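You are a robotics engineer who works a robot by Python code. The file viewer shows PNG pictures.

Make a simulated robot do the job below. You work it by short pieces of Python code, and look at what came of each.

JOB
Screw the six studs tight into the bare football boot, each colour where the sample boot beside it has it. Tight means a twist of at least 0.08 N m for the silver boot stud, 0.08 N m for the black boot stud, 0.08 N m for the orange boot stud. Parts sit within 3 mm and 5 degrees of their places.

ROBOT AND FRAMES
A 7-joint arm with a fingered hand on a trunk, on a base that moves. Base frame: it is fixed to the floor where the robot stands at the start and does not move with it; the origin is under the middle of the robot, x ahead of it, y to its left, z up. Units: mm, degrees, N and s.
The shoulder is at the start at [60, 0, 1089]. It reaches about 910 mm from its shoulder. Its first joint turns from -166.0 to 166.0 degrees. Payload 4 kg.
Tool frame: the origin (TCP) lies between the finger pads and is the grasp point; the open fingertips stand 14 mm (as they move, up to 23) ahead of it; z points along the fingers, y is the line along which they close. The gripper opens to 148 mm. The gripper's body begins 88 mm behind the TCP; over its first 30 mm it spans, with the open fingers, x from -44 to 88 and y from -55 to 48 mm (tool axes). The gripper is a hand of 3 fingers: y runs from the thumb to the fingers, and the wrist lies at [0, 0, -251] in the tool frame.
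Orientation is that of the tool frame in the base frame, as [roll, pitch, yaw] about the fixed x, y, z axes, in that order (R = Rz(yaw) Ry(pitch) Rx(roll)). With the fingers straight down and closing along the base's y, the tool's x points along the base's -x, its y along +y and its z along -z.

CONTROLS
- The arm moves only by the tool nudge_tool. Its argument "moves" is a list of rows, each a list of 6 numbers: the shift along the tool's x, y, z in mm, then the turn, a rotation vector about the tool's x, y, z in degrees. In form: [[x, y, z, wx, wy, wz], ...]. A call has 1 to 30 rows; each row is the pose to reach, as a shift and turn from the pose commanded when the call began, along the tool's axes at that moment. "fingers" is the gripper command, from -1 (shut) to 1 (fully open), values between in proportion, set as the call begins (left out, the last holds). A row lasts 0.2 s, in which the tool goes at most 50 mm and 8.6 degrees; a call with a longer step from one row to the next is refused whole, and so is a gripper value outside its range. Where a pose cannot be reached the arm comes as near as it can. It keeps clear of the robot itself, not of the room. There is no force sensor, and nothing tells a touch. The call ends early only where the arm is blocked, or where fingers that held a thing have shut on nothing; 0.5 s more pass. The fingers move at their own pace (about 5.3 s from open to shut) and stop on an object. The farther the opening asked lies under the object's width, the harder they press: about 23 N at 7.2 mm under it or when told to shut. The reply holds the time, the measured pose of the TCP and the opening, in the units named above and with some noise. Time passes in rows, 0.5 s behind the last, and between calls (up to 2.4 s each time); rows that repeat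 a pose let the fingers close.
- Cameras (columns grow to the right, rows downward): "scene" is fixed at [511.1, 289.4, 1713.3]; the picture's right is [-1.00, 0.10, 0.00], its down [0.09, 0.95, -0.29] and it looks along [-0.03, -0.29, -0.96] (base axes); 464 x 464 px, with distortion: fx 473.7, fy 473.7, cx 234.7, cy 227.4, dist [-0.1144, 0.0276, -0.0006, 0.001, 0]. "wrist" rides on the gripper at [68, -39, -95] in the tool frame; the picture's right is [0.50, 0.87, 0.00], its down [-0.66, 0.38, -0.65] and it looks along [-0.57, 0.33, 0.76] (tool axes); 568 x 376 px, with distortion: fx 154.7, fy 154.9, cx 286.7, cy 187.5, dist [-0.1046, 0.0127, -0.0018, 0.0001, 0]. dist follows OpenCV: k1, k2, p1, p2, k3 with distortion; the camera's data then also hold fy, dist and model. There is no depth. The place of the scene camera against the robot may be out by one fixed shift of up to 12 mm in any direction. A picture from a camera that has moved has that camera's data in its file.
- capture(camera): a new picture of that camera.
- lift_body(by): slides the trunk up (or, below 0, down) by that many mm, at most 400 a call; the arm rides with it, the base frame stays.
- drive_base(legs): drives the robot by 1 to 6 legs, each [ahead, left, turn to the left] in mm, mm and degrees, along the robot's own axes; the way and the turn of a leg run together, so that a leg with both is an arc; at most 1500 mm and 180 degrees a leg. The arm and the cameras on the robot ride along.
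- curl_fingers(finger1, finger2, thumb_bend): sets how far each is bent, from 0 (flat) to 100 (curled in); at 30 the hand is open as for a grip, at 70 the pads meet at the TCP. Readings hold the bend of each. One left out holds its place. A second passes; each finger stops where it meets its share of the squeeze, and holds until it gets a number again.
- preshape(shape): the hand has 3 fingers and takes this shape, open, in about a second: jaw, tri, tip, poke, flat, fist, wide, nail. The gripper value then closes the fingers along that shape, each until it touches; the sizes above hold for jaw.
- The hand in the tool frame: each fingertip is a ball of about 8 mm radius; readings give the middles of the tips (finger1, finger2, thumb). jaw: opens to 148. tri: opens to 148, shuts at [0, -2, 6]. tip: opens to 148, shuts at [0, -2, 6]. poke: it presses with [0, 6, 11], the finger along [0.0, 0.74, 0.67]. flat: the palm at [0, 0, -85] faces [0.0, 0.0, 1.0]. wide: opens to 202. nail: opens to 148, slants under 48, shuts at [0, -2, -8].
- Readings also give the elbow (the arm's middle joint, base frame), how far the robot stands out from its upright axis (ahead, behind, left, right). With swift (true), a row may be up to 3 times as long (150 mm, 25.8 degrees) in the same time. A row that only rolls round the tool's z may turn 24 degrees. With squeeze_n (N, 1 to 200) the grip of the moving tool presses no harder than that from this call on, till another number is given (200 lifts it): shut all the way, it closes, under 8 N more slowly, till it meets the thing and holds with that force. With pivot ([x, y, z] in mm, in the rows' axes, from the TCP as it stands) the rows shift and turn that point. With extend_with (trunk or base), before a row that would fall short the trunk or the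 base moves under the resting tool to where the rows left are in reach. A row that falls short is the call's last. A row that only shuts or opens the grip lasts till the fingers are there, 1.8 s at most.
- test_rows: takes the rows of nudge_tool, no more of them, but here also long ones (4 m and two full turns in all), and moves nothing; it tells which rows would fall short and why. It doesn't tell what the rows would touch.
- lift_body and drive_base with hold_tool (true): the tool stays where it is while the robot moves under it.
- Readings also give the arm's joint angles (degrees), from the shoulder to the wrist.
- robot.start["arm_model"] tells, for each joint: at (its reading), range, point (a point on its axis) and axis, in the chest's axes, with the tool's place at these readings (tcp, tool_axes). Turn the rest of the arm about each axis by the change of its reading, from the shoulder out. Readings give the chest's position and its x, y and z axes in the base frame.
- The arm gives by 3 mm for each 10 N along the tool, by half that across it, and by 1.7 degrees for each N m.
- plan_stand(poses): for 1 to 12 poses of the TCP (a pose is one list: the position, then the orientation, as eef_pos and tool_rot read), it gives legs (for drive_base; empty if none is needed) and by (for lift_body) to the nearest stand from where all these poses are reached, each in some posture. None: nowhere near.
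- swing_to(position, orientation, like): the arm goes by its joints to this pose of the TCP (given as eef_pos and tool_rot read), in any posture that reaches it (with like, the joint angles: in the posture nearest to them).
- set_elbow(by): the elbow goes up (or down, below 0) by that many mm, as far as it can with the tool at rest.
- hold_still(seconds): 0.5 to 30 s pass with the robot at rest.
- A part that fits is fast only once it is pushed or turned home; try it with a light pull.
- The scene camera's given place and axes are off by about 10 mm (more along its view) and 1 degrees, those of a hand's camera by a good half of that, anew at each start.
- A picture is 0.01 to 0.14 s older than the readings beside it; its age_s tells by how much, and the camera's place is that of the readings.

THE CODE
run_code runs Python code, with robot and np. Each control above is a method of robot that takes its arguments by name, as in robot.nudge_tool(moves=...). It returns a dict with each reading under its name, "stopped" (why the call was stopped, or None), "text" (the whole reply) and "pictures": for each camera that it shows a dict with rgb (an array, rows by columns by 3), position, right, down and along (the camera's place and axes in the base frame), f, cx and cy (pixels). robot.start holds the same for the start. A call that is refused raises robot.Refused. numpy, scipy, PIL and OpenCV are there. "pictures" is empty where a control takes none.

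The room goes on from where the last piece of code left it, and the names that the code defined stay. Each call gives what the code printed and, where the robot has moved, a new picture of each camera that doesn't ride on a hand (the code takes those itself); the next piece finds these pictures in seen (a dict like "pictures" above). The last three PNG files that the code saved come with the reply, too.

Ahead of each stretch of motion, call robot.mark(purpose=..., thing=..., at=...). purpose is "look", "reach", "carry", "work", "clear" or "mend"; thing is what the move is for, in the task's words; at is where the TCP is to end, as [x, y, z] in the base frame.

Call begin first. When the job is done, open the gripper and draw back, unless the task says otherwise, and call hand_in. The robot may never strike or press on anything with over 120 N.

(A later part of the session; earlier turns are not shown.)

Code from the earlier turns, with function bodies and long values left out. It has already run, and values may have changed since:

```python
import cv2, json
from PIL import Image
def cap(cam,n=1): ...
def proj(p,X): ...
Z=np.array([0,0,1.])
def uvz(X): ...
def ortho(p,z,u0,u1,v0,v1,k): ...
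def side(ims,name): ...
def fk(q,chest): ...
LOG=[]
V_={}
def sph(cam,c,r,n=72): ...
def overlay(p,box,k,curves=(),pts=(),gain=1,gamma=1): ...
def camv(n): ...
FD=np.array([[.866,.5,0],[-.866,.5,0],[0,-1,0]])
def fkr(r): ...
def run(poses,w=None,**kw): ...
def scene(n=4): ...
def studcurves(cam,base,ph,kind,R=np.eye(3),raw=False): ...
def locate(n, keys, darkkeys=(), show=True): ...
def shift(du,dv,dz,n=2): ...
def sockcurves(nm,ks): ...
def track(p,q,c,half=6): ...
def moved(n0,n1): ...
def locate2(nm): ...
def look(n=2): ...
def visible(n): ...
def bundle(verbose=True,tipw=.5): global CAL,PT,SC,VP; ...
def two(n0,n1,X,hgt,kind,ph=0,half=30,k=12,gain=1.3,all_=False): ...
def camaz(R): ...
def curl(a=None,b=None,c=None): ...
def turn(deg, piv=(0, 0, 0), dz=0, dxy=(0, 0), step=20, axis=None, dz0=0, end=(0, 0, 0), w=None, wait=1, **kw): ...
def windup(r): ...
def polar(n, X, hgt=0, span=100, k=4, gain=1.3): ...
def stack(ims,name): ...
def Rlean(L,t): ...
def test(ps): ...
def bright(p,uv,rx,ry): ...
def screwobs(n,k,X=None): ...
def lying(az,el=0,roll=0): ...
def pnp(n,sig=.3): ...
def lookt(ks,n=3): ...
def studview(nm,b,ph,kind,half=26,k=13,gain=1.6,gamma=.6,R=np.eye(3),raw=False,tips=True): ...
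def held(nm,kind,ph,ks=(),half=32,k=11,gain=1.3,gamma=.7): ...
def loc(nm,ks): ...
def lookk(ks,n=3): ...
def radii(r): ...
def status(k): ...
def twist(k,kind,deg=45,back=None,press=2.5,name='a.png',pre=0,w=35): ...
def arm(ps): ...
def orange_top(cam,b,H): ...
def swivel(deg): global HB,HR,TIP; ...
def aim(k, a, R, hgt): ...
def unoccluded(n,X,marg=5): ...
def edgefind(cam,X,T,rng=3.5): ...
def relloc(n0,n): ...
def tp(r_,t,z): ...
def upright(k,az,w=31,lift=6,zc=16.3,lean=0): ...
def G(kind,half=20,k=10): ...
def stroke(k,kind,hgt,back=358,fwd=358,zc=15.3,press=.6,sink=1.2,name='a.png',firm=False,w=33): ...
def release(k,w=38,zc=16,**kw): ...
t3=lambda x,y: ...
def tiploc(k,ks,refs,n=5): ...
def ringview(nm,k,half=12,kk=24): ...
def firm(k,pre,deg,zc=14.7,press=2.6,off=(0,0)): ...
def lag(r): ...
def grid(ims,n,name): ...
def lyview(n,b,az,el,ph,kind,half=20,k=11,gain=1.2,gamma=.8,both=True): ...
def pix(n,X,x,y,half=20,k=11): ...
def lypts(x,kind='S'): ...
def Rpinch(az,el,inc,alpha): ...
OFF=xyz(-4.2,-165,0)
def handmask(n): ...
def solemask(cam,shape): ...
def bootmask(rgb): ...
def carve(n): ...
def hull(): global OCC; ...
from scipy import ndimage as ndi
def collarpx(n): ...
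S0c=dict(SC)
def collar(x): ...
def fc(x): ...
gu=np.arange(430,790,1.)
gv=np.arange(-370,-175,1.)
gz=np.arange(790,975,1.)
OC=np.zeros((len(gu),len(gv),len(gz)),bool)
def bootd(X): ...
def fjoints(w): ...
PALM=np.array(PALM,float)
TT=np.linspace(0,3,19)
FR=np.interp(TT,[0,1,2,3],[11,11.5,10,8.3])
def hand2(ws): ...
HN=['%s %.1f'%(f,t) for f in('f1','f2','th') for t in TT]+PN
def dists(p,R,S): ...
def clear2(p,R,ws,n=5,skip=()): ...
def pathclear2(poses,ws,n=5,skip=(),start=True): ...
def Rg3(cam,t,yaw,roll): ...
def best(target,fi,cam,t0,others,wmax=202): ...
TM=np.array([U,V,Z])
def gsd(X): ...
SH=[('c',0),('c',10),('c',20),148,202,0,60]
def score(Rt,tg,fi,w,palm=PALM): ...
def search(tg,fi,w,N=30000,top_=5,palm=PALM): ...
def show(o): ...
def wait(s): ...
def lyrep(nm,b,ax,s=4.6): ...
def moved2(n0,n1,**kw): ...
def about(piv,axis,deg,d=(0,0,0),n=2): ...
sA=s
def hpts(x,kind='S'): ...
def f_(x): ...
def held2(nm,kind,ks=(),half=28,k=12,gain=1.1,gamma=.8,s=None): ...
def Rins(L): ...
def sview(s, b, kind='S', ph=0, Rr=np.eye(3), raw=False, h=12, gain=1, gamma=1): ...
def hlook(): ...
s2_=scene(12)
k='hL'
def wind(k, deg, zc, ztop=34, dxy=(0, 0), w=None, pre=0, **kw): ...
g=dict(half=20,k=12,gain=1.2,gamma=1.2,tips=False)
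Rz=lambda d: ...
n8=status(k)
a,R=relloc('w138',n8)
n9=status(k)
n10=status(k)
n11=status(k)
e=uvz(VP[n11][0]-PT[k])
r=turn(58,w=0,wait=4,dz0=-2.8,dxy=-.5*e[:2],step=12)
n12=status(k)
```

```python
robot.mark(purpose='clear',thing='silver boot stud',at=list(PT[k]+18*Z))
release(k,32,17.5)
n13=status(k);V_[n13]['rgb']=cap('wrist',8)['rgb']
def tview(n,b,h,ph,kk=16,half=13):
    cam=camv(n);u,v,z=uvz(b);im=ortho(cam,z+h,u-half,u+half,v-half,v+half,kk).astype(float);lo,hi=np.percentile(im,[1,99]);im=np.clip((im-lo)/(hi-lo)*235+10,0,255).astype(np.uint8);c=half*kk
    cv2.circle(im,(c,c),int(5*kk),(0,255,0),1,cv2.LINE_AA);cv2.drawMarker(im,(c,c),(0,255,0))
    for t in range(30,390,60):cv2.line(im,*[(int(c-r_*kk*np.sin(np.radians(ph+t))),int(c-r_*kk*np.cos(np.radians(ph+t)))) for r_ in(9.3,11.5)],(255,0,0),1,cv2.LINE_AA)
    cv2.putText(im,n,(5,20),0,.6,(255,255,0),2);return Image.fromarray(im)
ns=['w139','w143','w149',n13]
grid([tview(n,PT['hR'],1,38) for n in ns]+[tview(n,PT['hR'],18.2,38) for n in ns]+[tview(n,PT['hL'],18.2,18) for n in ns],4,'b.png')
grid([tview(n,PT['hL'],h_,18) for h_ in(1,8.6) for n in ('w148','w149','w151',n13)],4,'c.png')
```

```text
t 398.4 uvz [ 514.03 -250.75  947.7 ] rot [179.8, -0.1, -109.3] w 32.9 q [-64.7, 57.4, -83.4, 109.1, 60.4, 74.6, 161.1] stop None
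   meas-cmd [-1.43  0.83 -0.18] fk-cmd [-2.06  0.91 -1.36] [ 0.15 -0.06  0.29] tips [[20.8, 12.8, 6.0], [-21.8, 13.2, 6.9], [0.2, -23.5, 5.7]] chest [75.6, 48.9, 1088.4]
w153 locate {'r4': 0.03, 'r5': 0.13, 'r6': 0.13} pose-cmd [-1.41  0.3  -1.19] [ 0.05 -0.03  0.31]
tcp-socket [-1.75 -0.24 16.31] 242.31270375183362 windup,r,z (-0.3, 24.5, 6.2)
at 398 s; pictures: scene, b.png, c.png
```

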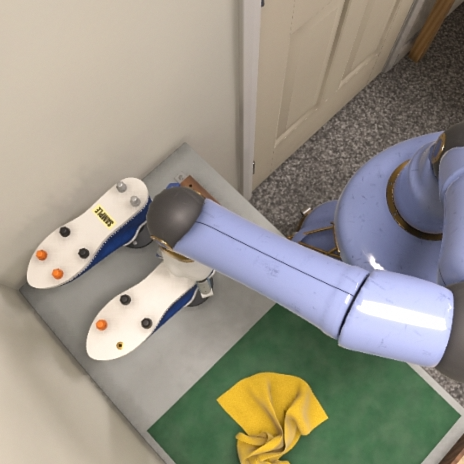

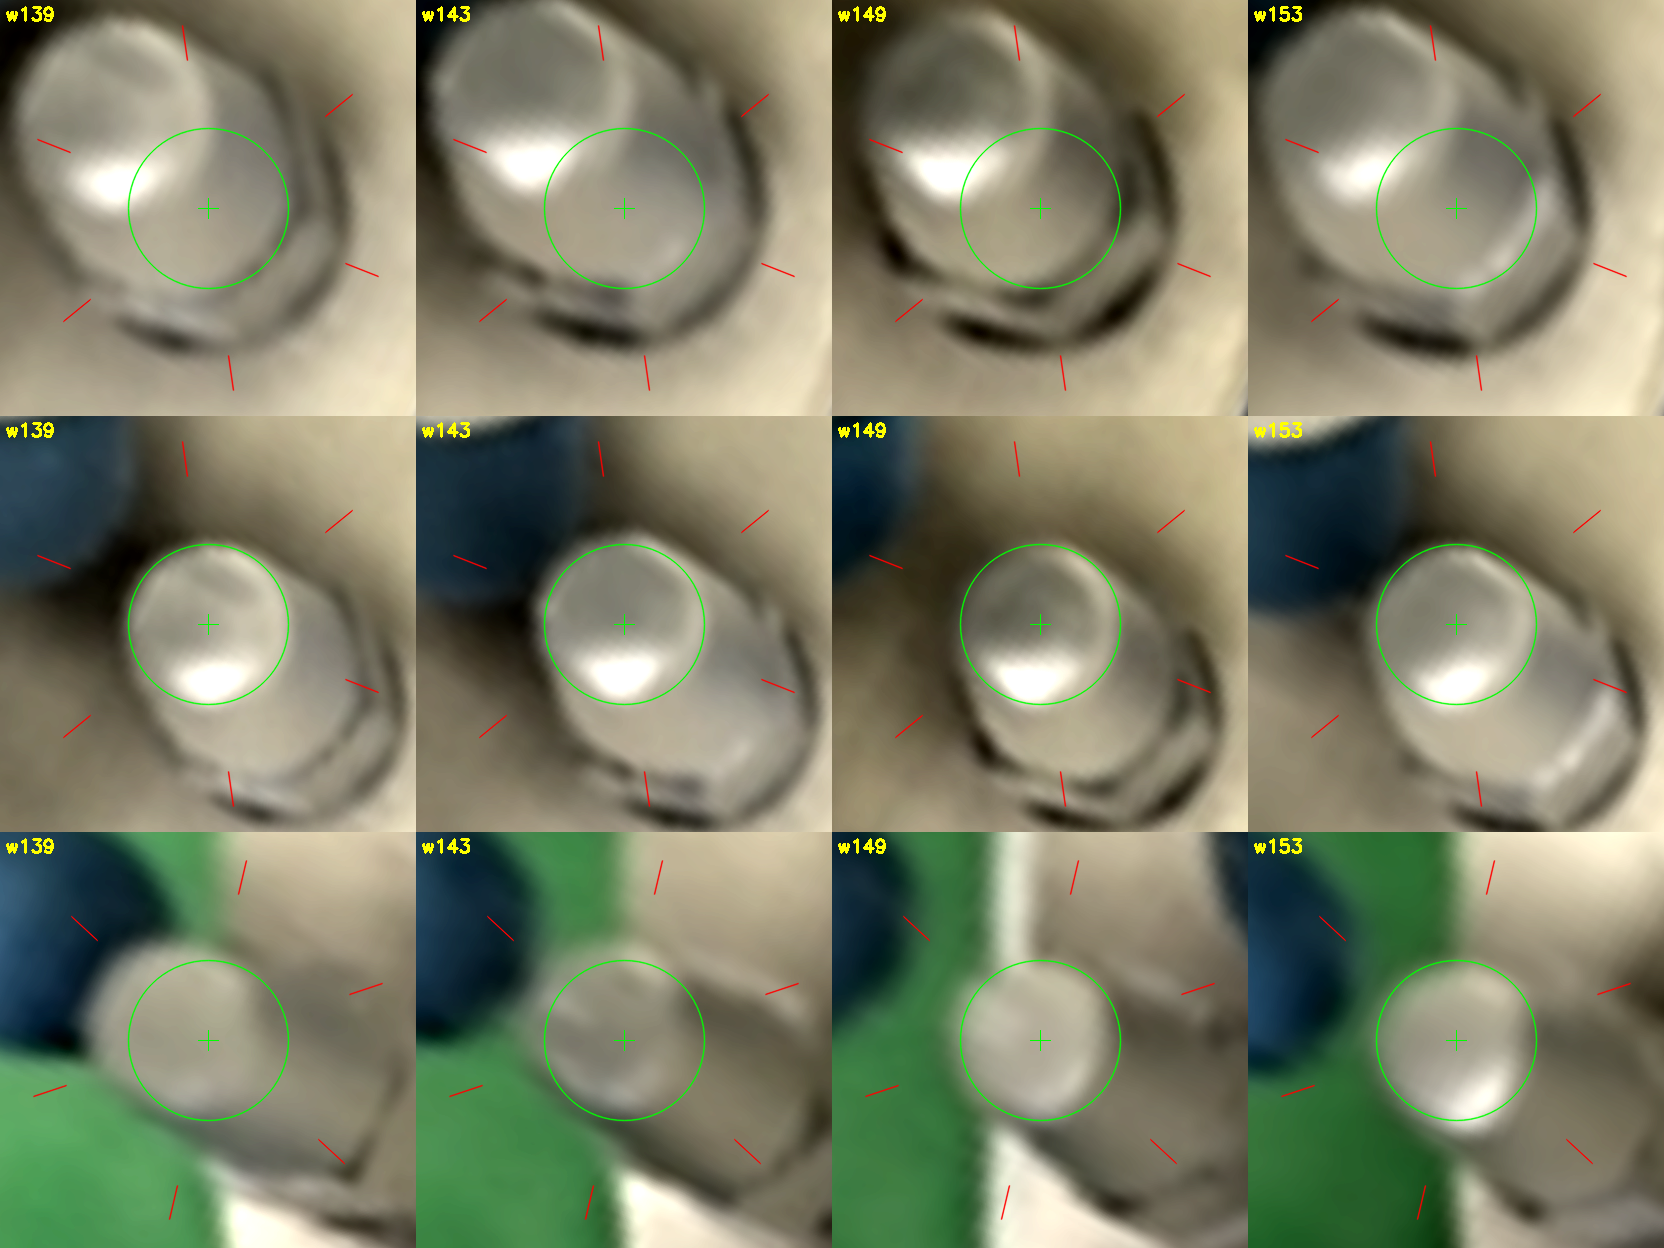

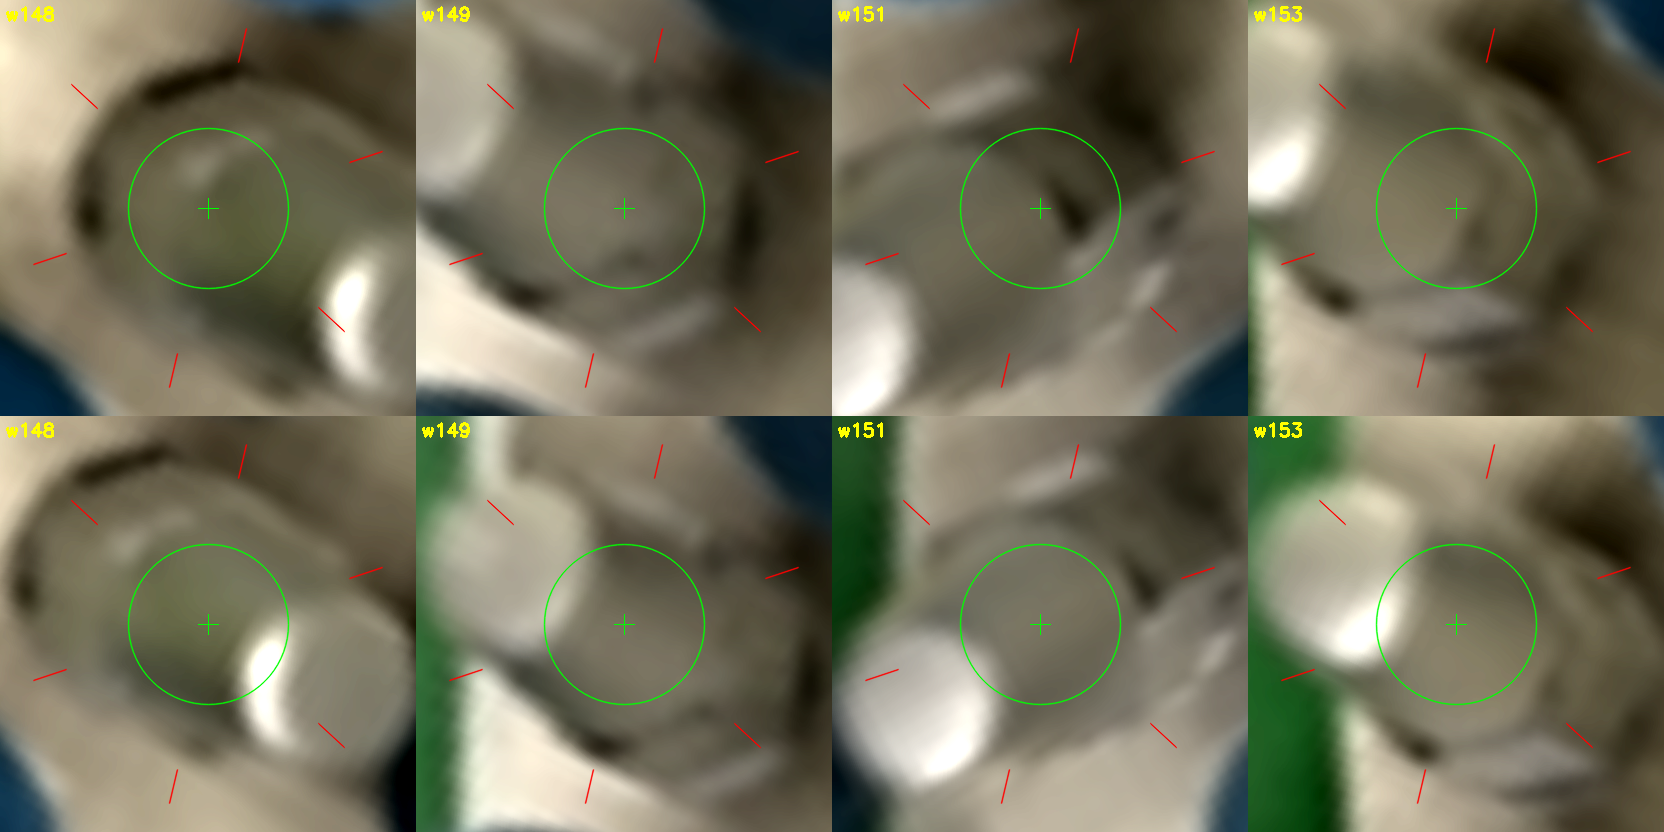

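```python
def sil(n,box,kk=4):
    cam=camv(n);I=np.argwhere(OC&~ndi.binary_erosion(OC))+[gu[0],gv[0],gz[0]];im=np.array(overlay(cam,box,kk,gain=1.2,gamma=.7))
    for o,col in((OFF,(0,200,0)),(0*OFF,(255,0,0))):
        X=I@TM+o;d=X-cam['position'];X=X[d@cam['along']>.5*np.linalg.norm(d,axis=1)]
        if not len(X):continue
        q=((proj(cam,X)-box[:2]+.5)*kk-.5).round().astype(int);ok=(q[:,0]>=0)&(q[:,0]<im.shape[1])&(q[:,1]>=0)&(q[:,1]<im.shape[0]);m=np.zeros(im.shape[:2],np.uint8);m[q[ok,1],q[ok,0]]=1
        m=cv2.morphologyEx(m,cv2.MORPH_CLOSE,np.ones((15,15),np.uint8));cv2.drawContours(im,cv2.findContours(m,cv2.RETR_EXTERNAL,cv2.CHAIN_APPROX_NONE)[0],-1,col,1)
    cv2.putText(im,n+str(uvz(cam['position']).round()),(5,20),0,.6,(255,0,0),2);return Image.fromarray(im)
grid([sil('w123',(170,150,330,330)),sil('w128',(170,150,330,330)),sil('w54',(60,130,220,310)),sil('w53',(60,130,220,310)),sil('w56',(200,0,400,180)),sil('w5',(170,170,370,350))],3,'a.png')
```

```text
at 398 s; pictures: none, as the robot has not moved
```

View /workdir/runs/start0/a.png

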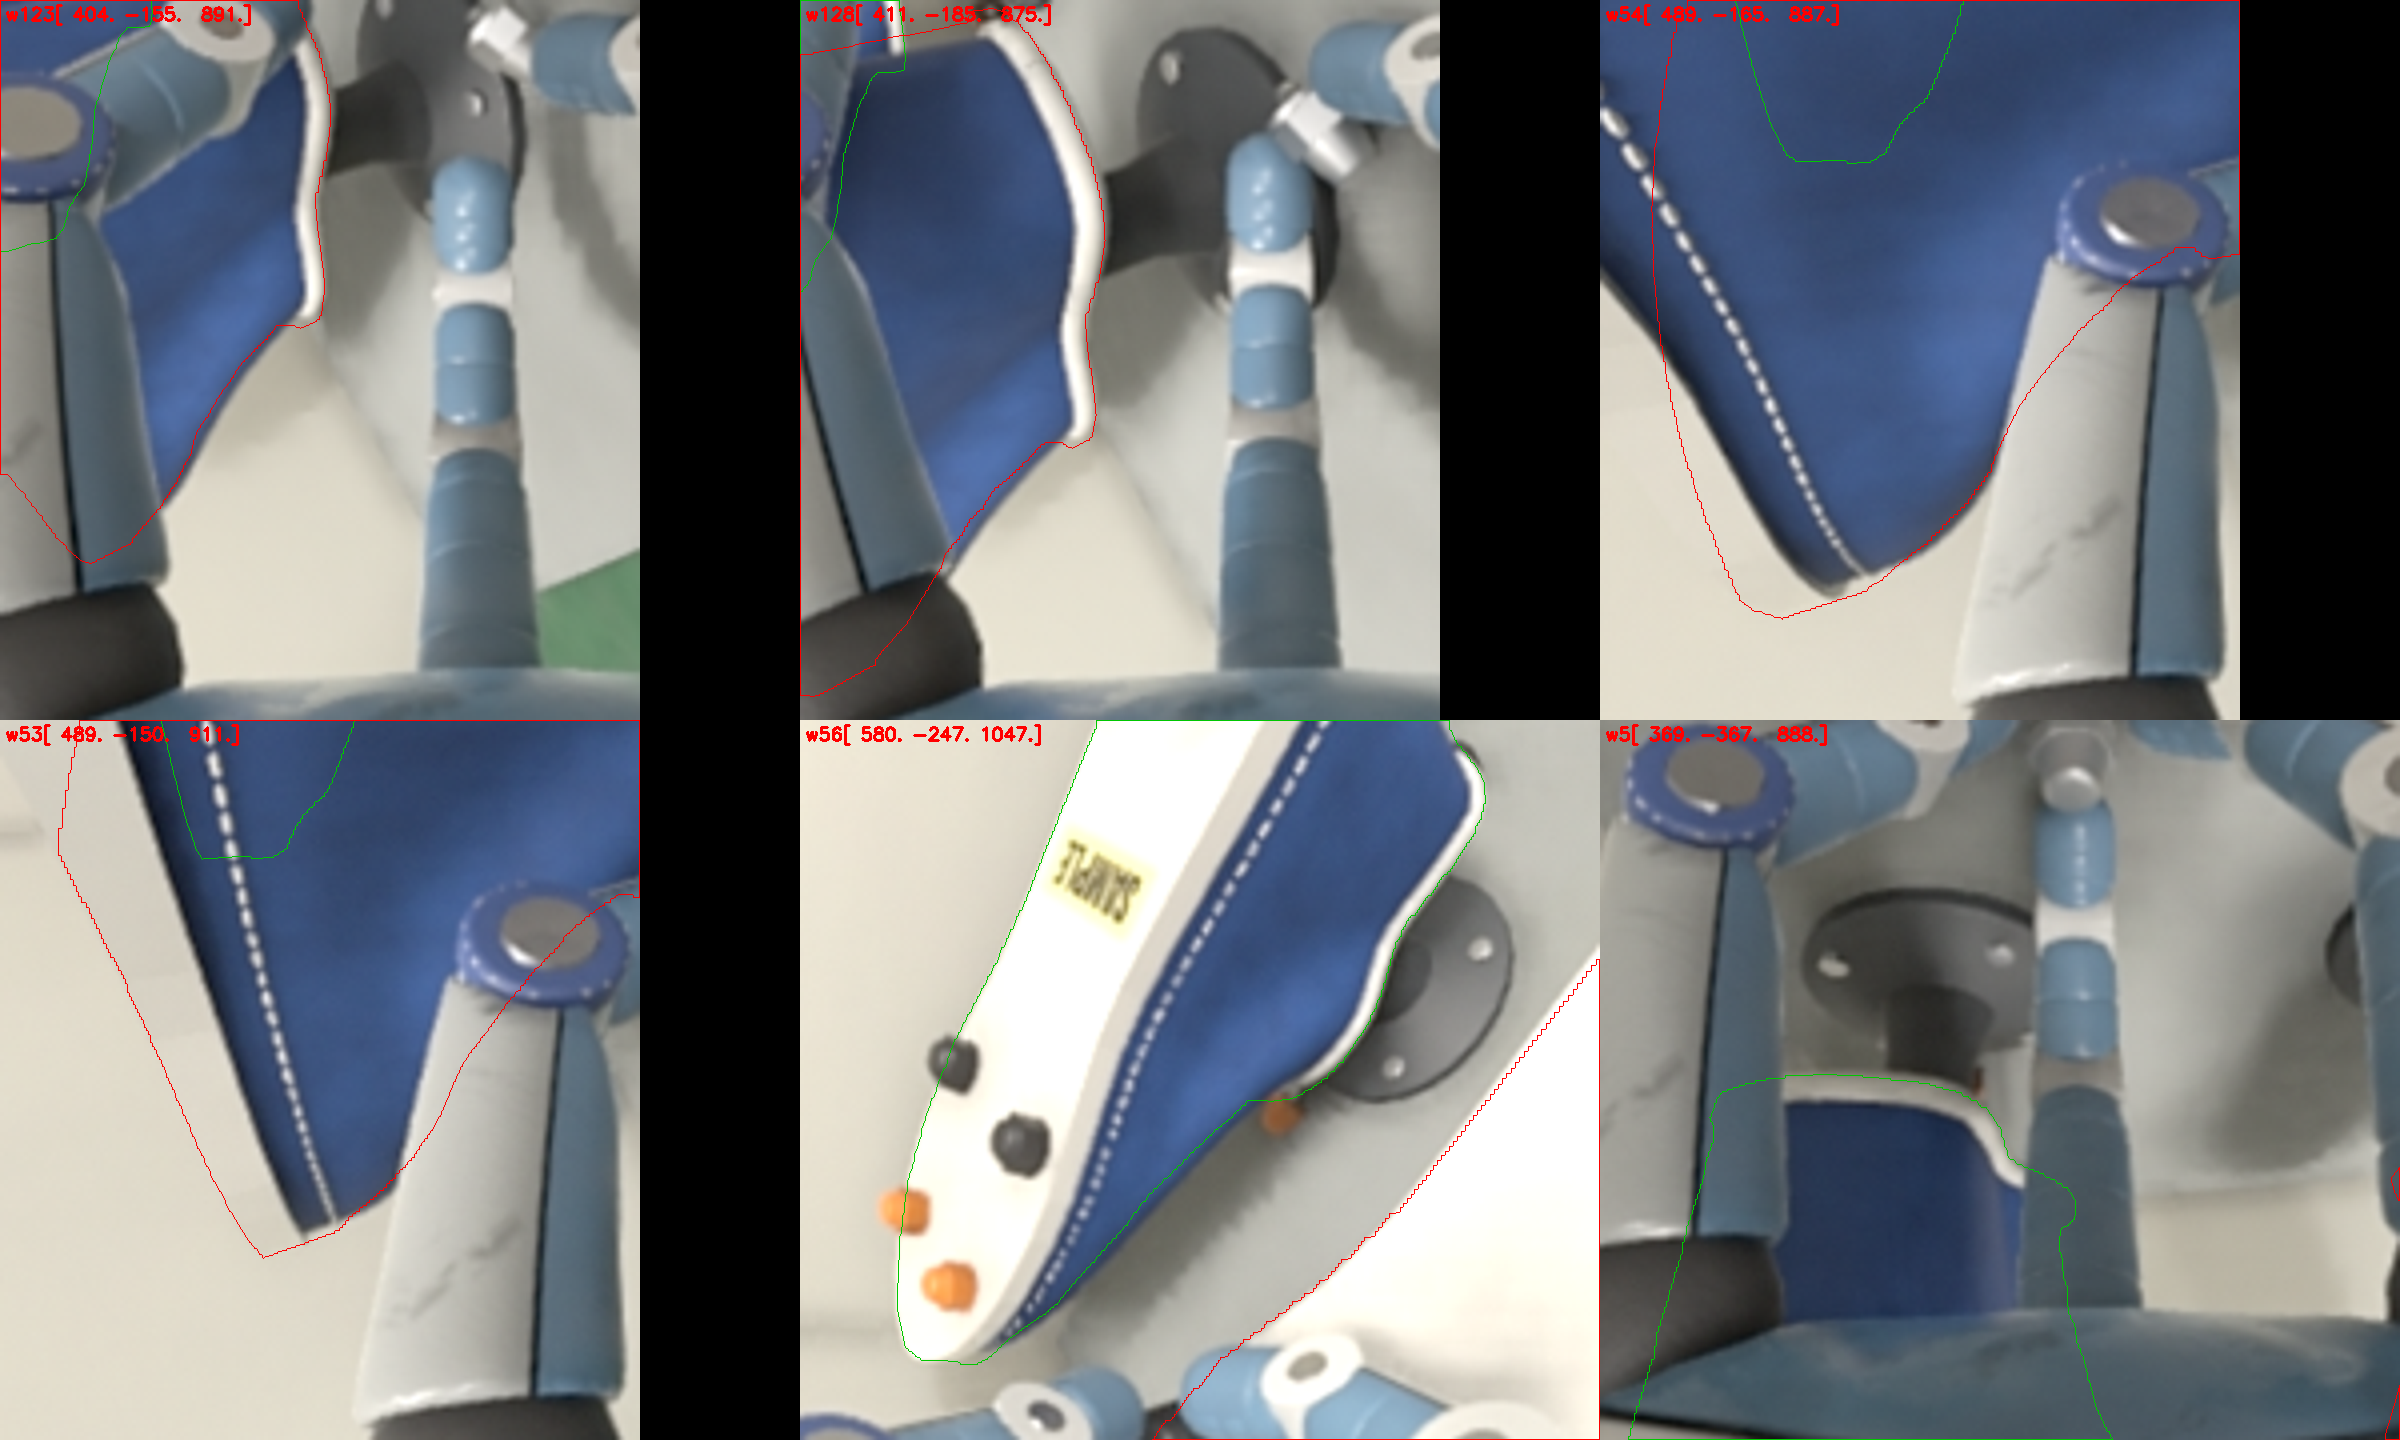

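```python
def armcurves(s,r,ws):
    a,R=fkr(r);q=np.array(r['joint angles']);pts=fk(q,np.array(r['chest position']))[2];cs=[]
    S=hand2(ws)
    for t in S[57:]: cs.append((proj(s,sph(s,a+R@t[:3],t[3])),(255,0,0)))
    return cs,pts
def outline(s,S3,box,kk):
    im=np.array(overlay(s,box,kk));m=np.zeros(im.shape[:2],np.uint8)
    for t in S3: cv2.fillConvexPoly(m,cv2.convexHull(((proj(s,sph(s,t[:3],t[3]))-box[:2]+.5)*kk).round().astype(np.int32)),1)
    cv2.drawContours(im,cv2.findContours(m,cv2.RETR_LIST,cv2.CHAIN_APPROX_NONE)[0],-1,(255,0,0),1);return Image.fromarray(im)
def world(r,ws,n=None):
    a,R=VP[n] if n else fkr(r);S=hand2(ws);pts=fk(np.array(r['joint angles']),np.array(r['chest position']))[2]
    fa=[np.r_[pts[5]*(1-t)+pts[3]*t,35] for t in np.linspace(0,1,16)]
    return np.vstack([np.c_[a+S[:,:3]@R.T,S[:,3]],fa])
stack([outline(sA,world(V_['w129']['r'],[20,20,155],'w129'),(190,220,464,430),6),outline(s2_,world(V_['w137']['r'],[30,30,155],'w137'),(170,230,464,430),6)],'b.png')
q=np.array(LOG[-1]['joint angles']);pts=fk(q,np.array(LOG[-1]['chest position']))[2];print(uvz(pts).round(),np.linalg.norm(pts[3]-pts[1]),np.linalg.norm(pts[5]-pts[3]))
a_=ortho(S0c,785,200,860,-540,200,2).copy()
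for u in range(200,860,100):cv2.line(a_,(0,(860-u)*2),(1480,(860-u)*2),(255,0,0));cv2.putText(a_,str(u),(2,(860-u)*2-3),0,.6,(255,0,0))
for v in range(-500,200,100):cv2.line(a_,((200-v)*2,0),((200-v)*2,1320),(255,0,0));cv2.putText(a_,str(v),((200-v)*2+2,15),0,.6,(255,0,0))
Image.fromarray(a_).save('c.png')
```

```text
[[ 137.  -46.  927.]
 [ 137.  -46. 1089.]
 [ 213.   -8. 1143.]
 [ 409.   49. 1266.]
 [ 464.  -46. 1256.]
 [ 513. -252. 1197.]
 [ 513. -252. 1127.]] 338.56806655749193 325.44779001530264
at 398 s; pictures: c.png
```

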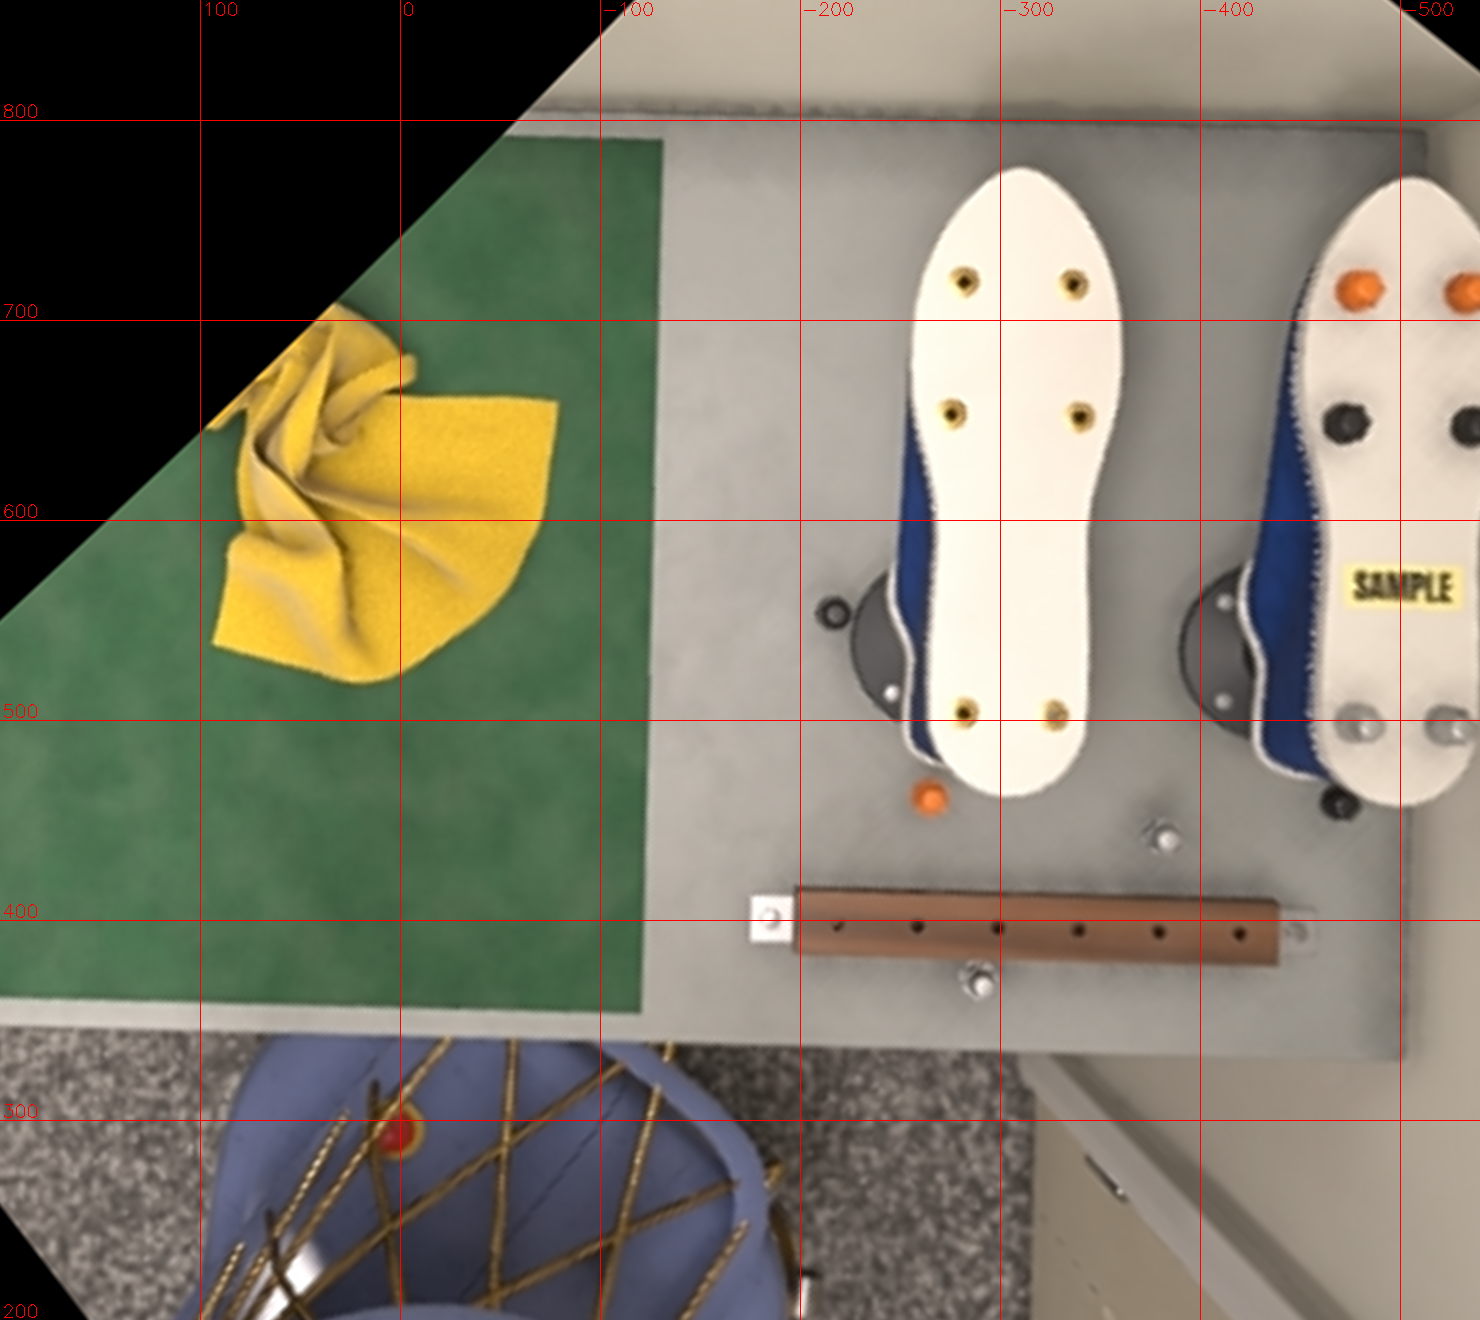

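View /workdir/runs/start0/b.png

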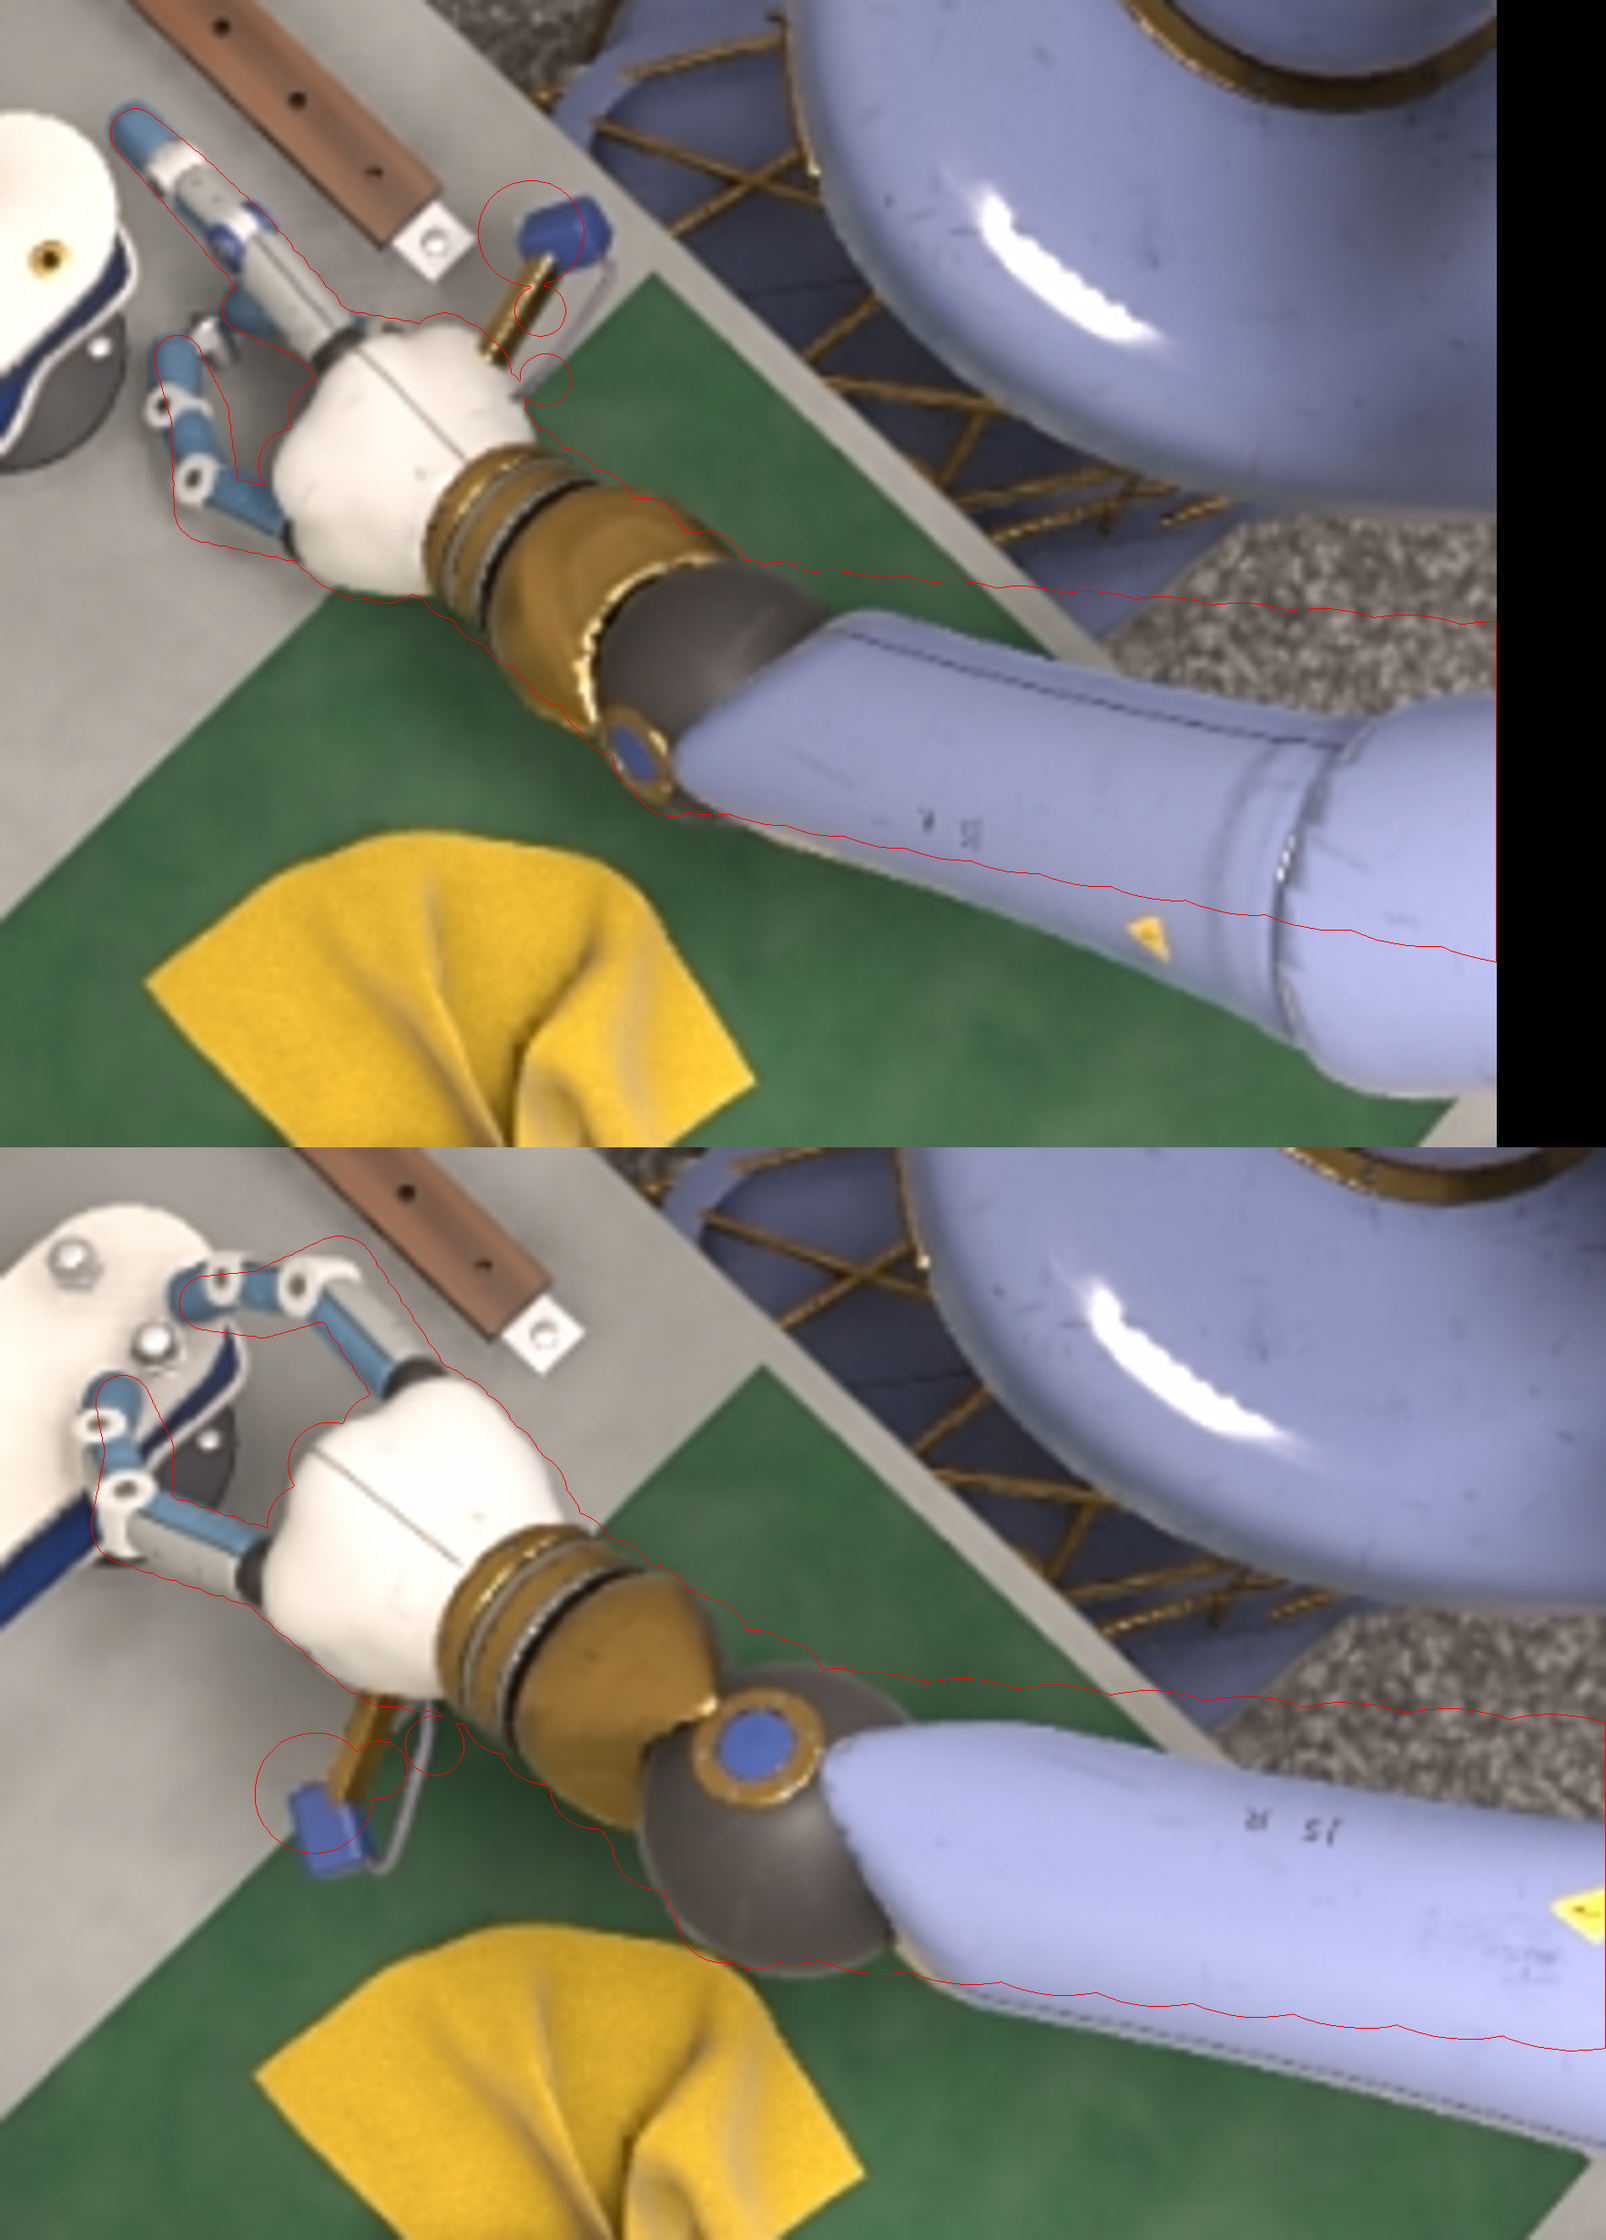

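```python
import inspect
print(FD,TT,FR,PALM.shape,SH); print(PALM.round(0).tolist()); print(HN)
print({k:uvz(v).round(1) for k,v in PT.items()})
```

```text
[[ 0.87  0.5   0.  ]
 [-0.87  0.5   0.  ]
 [ 0.   -1.    0.  ]] [0.   0.17 0.33 0.5  0.67 0.83 1.   1.17 1.33 1.5  1.67 1.83 2.   2.17 2.33 2.5  2.67 2.83 3.  ] [11.   11.08 11.17 11.25 11.33 11.42 11.5  11.25 11.   10.75 10.5  10.25 10.    9.72  9.43  9.15  8.87  8.58  8.3 ] (135, 4) [('c', 0), ('c', 10), ('c', 20), 148, 202, 0, 60]
[[32.0, 18.0, -96.0, 11.0], [0.0, 37.0, -96.0, 11.0], [-32.0, 18.0, -96.0, 11.0], [-32.0, -19.0, -96.0, 11.0], [-0.0, -37.0, -96.0, 11.0], [32.0, -19.0, -96.0, 11.0], [32.0, 0.0, -96.0, 11.0], [16.0, 28.0, -96.0, 11.0], [-16.0, 28.0, -96.0, 11.0], [-32.0, 0.0, -96.0, 11.0], [-16.0, -28.0, -96.0, 11.0], [16.0, -28.0, -96.0, 11.0], [32.0, 18.0, -104.0, 12.0], [0.0, 37.0, -104.0, 12.0], [-32.0, 18.0, -104.0, 12.0], [-32.0, -19.0, -104.0, 12.0], [-0.0, -37.0, -104.0, 12.0], [32.0, -19.0, -104.0, 12.0], [32.0, 0.0, -104.0, 12.0], [16.0, 28.0, -104.0, 12.0], [-16.0, 28.0, -104.0, 12.0], [-32.0, 0.0, -104.0, 12.0], [-16.0, -28.0, -104.0, 12.0], [16.0, -28.0, -104.0, 12.0], [31.0, 18.0, -112.0, 12.0], [0.0, 36.0, -112.0, 12.0], [-31.0, 18.0, -112.0, 12.0], [-31.0, -18.0, -112.0, 12.0], [-0.0, -36.0, -112.0, 12.0], [31.0, -18.0, -112.0, 12.0], [31.0, 0.0, -112.0, 12.0], [16.0, 27.0, -112.0, 12.0], [-16.0, 27.0, -112.0, 12.0], [-31.0, 0.0, -112.0, 12.0], [-16.0, -27.0, -112.0, 12.0], [16.0, -27.0, -112.0, 12.0], [27.0, 15.0, -124.0, 11.0], [0.0, 31.0, -124.0, 11.0], [-27.0, 15.0, -124.0, 11.0], [-27.0, -16.0, -124.0, 11.0], [-0.0, -31.0, -124.0, 11.0], [27.0, -16.0, -124.0, 11.0], [27.0, 0.0, -124.0, 11.0], [13.0, 23.0, -124.0, 11.0], [-13.0, 23.0, -124.0, 11.0], [-27.0, 0.0, -124.0, 11.0], [-13.0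, -23.0, -124.0, 11.0], [13.0, -23.0, -124.0, 11.0], [19.0, 11.0, -136.0, 11.0], [0.0, 22.0, -136.0, 11.0], [-19.0, 11.0, -136.0, 11.0], [-19.0, -11.0, -136.0, 11.0], [-0.0, -22.0, -136.0, 11.0], [19.0, -11.0, -136.0, 11.0], [22.0, 0.0, -136.0, 11.0], [11.0, 19.0, -136.0, 11.0], [-11.0, 19.0, -136.0, 11.0], [-22.0, 0.0, -136.0, 11.0], [-11.0, -19.0, -136.0, 11.0], [11.0, -19.0, -136.0, 11.0], [19.0, 11.0, -150.0, 11.0], [0.0, 22.0, -150.0, 11.0], [-19.0, 11.0, -150.0, 11.0], [-19.0, -11.0, -150.0, 11.0], [-0.0, -22.0, -150.0, 11.0], [19.0, -11.0, -150.0, 11.0], [22.0, 0.0, -150.0, 11.0], [11.0, 19.0, -150.0, 11.0], [-11.0, 19.0, -150.0, 11.0], [-22.0, 0.0, -150.0, 11.0], [-11.0, -19.0, -150.0, 11.0], [11.0, -19.0, -150.0, 11.0], [19.0, 11.0, -165.0, 11.0], [0.0, 22.0, -165.0, 11.0], [-19.0, 11.0, -165.0, 11.0], [-19.0, -11.0, -165.0, 11.0], [-0.0, -22.0, -165.0, 11.0], [19.0, -11.0, -165.0, 11.0], [22.0, 0.0, -165.0, 11.0], [11.0, 19.0, -165.0, 11.0], [-11.0, 19.0, -165.0, 11.0], [-22.0, 0.0, -165.0, 11.0], [-11.0, -19.0, -165.0, 11.0], [11.0, -19.0, -165.0, 11.0], [19.0, 11.0, -180.0, 11.0], [0.0, 22.0, -180.0, 11.0], [-19.0, 11.0, -180.0, 11.0], [-19.0, -11.0, -180.0, 11.0], [-0.0, -22.0, -180.0, 11.0], [19.0, -11.0, -180.0, 11.0], [22.0, 0.0, -180.0, 11.0], [11.0, 19.0, -180.0, 11.0], [-11.0, 19.0, -180.0, 11.0], [-22.0, 0.0, -180.0, 11.0], [-11.0, -19.0, -180.0, 11.0], [11.0, -19.0, -180.0, 11.0], [20.0, 11.0, -200.0, 11.0], [0.0, 23.0, -200.0, 11.0], [-20.0, 11.0, -200.0, 11.0], [-20.0, -12.0, -200.0, 11.0], [-0.0, -23.0, -200.0, 11.0], [20.0, -12.0, -200.0, 11.0], [23.0, 0.0, -200.0, 11.0], [12.0, 20.0, -200.0, 11.0], [-11.0, 20.0, -200.0, 11.0], [-23.0, 0.0, -200.0, 11.0], [-12.0, -20.0, -200.0, 11.0], [12.0, -20.0, -200.0, 11.0], [22.0, 12.0, -225.0, 11.0], [0.0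, 25.0, -225.0, 11.0], [-22.0, 12.0, -225.0, 11.0], [-22.0, -13.0, -225.0, 11.0], [-0.0, -25.0, -225.0, 11.0], [22.0, -13.0, -225.0, 11.0], [25.0, 0.0, -225.0, 11.0], [13.0, 22.0, -225.0, 11.0], [-12.0, 22.0, -225.0, 11.0], [-25.0, 0.0, -225.0, 11.0], [-13.0, -22.0, -225.0, 11.0], [13.0, -22.0, -225.0, 11.0], [25.0, 14.0, -251.0, 11.0], [0.0, 29.0, -251.0, 11.0], [-25.0, 14.0, -251.0, 11.0], [-25.0, -15.0, -251.0, 11.0], [-0.0, -29.0, -251.0, 11.0], [25.0, -15.0, -251.0, 11.0], [29.0, 0.0, -251.0, 11.0], [15.0, 25.0, -251.0, 11.0], [-14.0, 25.0, -251.0, 11.0], [-29.0, 0.0, -251.0, 11.0], [-15.0, -25.0, -251.0, 11.0], [15.0, -25.0, -251.0, 11.0], [72.0, -42.0, -102.0, 17.0], [55.0, -32.0, -122.0, 8.0], [40.0, -23.0, -138.0, 8.0]]
['f1 0.0', 'f1 0.2', 'f1 0.3', 'f1 0.5', 'f1 0.7', 'f1 0.8', 'f1 1.0', 'f1 1.2', 'f1 1.3', 'f1 1.5', 'f1 1.7', 'f1 1.8', 'f1 2.0', 'f1 2.2', 'f1 2.3', 'f1 2.5', 'f1 2.7', 'f1 2.8', 'f1 3.0', 'f2 0.0', 'f2 0.2', 'f2 0.3', 'f2 0.5', 'f2 0.7', 'f2 0.8', 'f2 1.0', 'f2 1.2', 'f2 1.3', 'f2 1.5', 'f2 1.7', 'f2 1.8', 'f2 2.0', 'f2 2.2', 'f2 2.3', 'f2 2.5', 'f2 2.7', 'f2 2.8', 'f2 3.0', 'th 0.0', 'th 0.2', 'th 0.3', 'th 0.5', 'th 0.7', 'th 0.8', 'th 1.0', 'th 1.2', 'th 1.3', 'th 1.5', 'th 1.7', 'th 1.8', 'th 2.0', 'th 2.2', 'th 2.3', 'th 2.5', 'th 2.7', 'th 2.8', 'th 3.0', 'palm z-96', 'palm z-96', 'palm z-96', 'palm z-96', 'palm z-96', 'palm z-96', 'palm z-96', 'palm z-96', 'palm z-96', 'palm z-96', 'palm z-96', 'palm z-96', 'palm z-104', 'palm z-104', 'palm z-104', 'palm z-104', 'palm z-104', 'palm z-104', 'palm z-104', 'palm z-104', 'palm z-104', 'palm z-104', 'palm z-104', 'palm z-104', 'palm z-112', 'palm z-112', 'palm z-112', 'palm z-112', 'palm z-112', 'palm z-112', 'palm z-112', 'palm z-112', 'palm z-112', 'palm z-112', 'palm z-112', 'palm z-112',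 'palm z-124', 'palm z-124', 'palm z-124', 'palm z-124', 'palm z-124', 'palm z-124', 'palm z-124', 'palm z-124', 'palm z-124', 'palm z-124', 'palm z-124', 'palm z-124', 'palm z-136', 'palm z-136', 'palm z-136', 'palm z-136', 'palm z-136', 'palm z-136', 'palm z-136', 'palm z-136', 'palm z-136', 'palm z-136', 'palm z-136', 'palm z-136', 'palm z-150', 'palm z-150', 'palm z-150', 'palm z-150', 'palm z-150', 'palm z-150', 'palm z-150', 'palm z-150', 'palm z-150', 'palm z-150', 'palm z-150', 'palm z-150', 'palm z-165', 'palm z-165', 'palm z-165', 'palm z-165', 'palm z-165', 'palm z-165', 'palm z-165', 'palm z-165', 'palm z-165', 'palm z-165', 'palm z-165', 'palm z-165', 'palm z-180', 'palm z-180', 'palm z-180', 'palm z-180', 'palm z-180', 'palm z-180', 'palm z-180', 'palm z-180', 'palm z-180', 'palm z-180', 'palm z-180', 'palm z-180', 'palm z-200', 'palm z-200', 'palm z-200', 'palm z-200', 'palm z-200', 'palm z-200', 'palm z-200', 'palm z-200', 'palm z-200', 'palm z-200', 'palm z-200', 'palm z-200', 'palm z-225', 'palm z-225', 'palm z-225', 'palm z-225', 'palm z-225', 'palm z-225', 'palm z-225', 'palm z-225', 'palm z-225', 'palm z-225', 'palm z-225', 'palm z-225', 'palm z-251', 'palm z-251', 'palm z-251', 'palm z-251', 'palm z-251', 'palm z-251', 'palm z-251', 'palm z-251', 'palm z-251', 'palm z-251', 'palm z-251', 'palm z-251', 'cam', 'cam', 'cam']
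{'r1': array([ 394.6, -417.1,  792. ]), 'r2': array([ 395.6, -377.1,  792.1]), 'r3': array([ 396.6, -337.2,  792. ]), 'r4': array([ 397.5, -297.2,  792. ]), 'r5': array([ 398.5, -257.2,  792. ]), 'hR': array([ 514.8, -289. ,  930.4]), 'hL': array([ 515.8, -251. ,  930.4]), 'mR': array([ 640.9, -300. ,  930.4]), 'mL': array([ 642.2, -246.1,  930.3]), 'tR': array([ 696.6, -297.2,  930.4]), 'tL': array([ 698.2, -251.2,  930.4]), 'S1': array([ 442.5, -378.8,  802.3]), 'S2': array([ 370.5, -288.5,  803.1]), 'O1': array([ 461.2, -263.6,  798.1]), 'corner': array([ 329.1, -504. ,  776.7]), 'kLF': array([ 384.5, -197. ,  791.1]), 'bFL': array([ 513.9, -245.1,  790.4]), 'sFL': array([ 509.9, -409.5,  790.5]), 'sRL': array([ 559.6, -410.7,  790.2]), 'r6': array([ 399.5, -217.3,  792.1]), 'kLB': array([ 416. , -197.6,  790.9]), 'bFR': array([ 513.1, -294.5,  789.5]), 'sFR': array([ 509.3, -460. ,  790.6]), 'bRL': array([ 563.6, -246.3,  790.4])}
at 398 s; pictures: none, as the robot has not moved
```

```python
s=scene()
```

```text
at 398 s; pictures: none, as the robot has not moved
```

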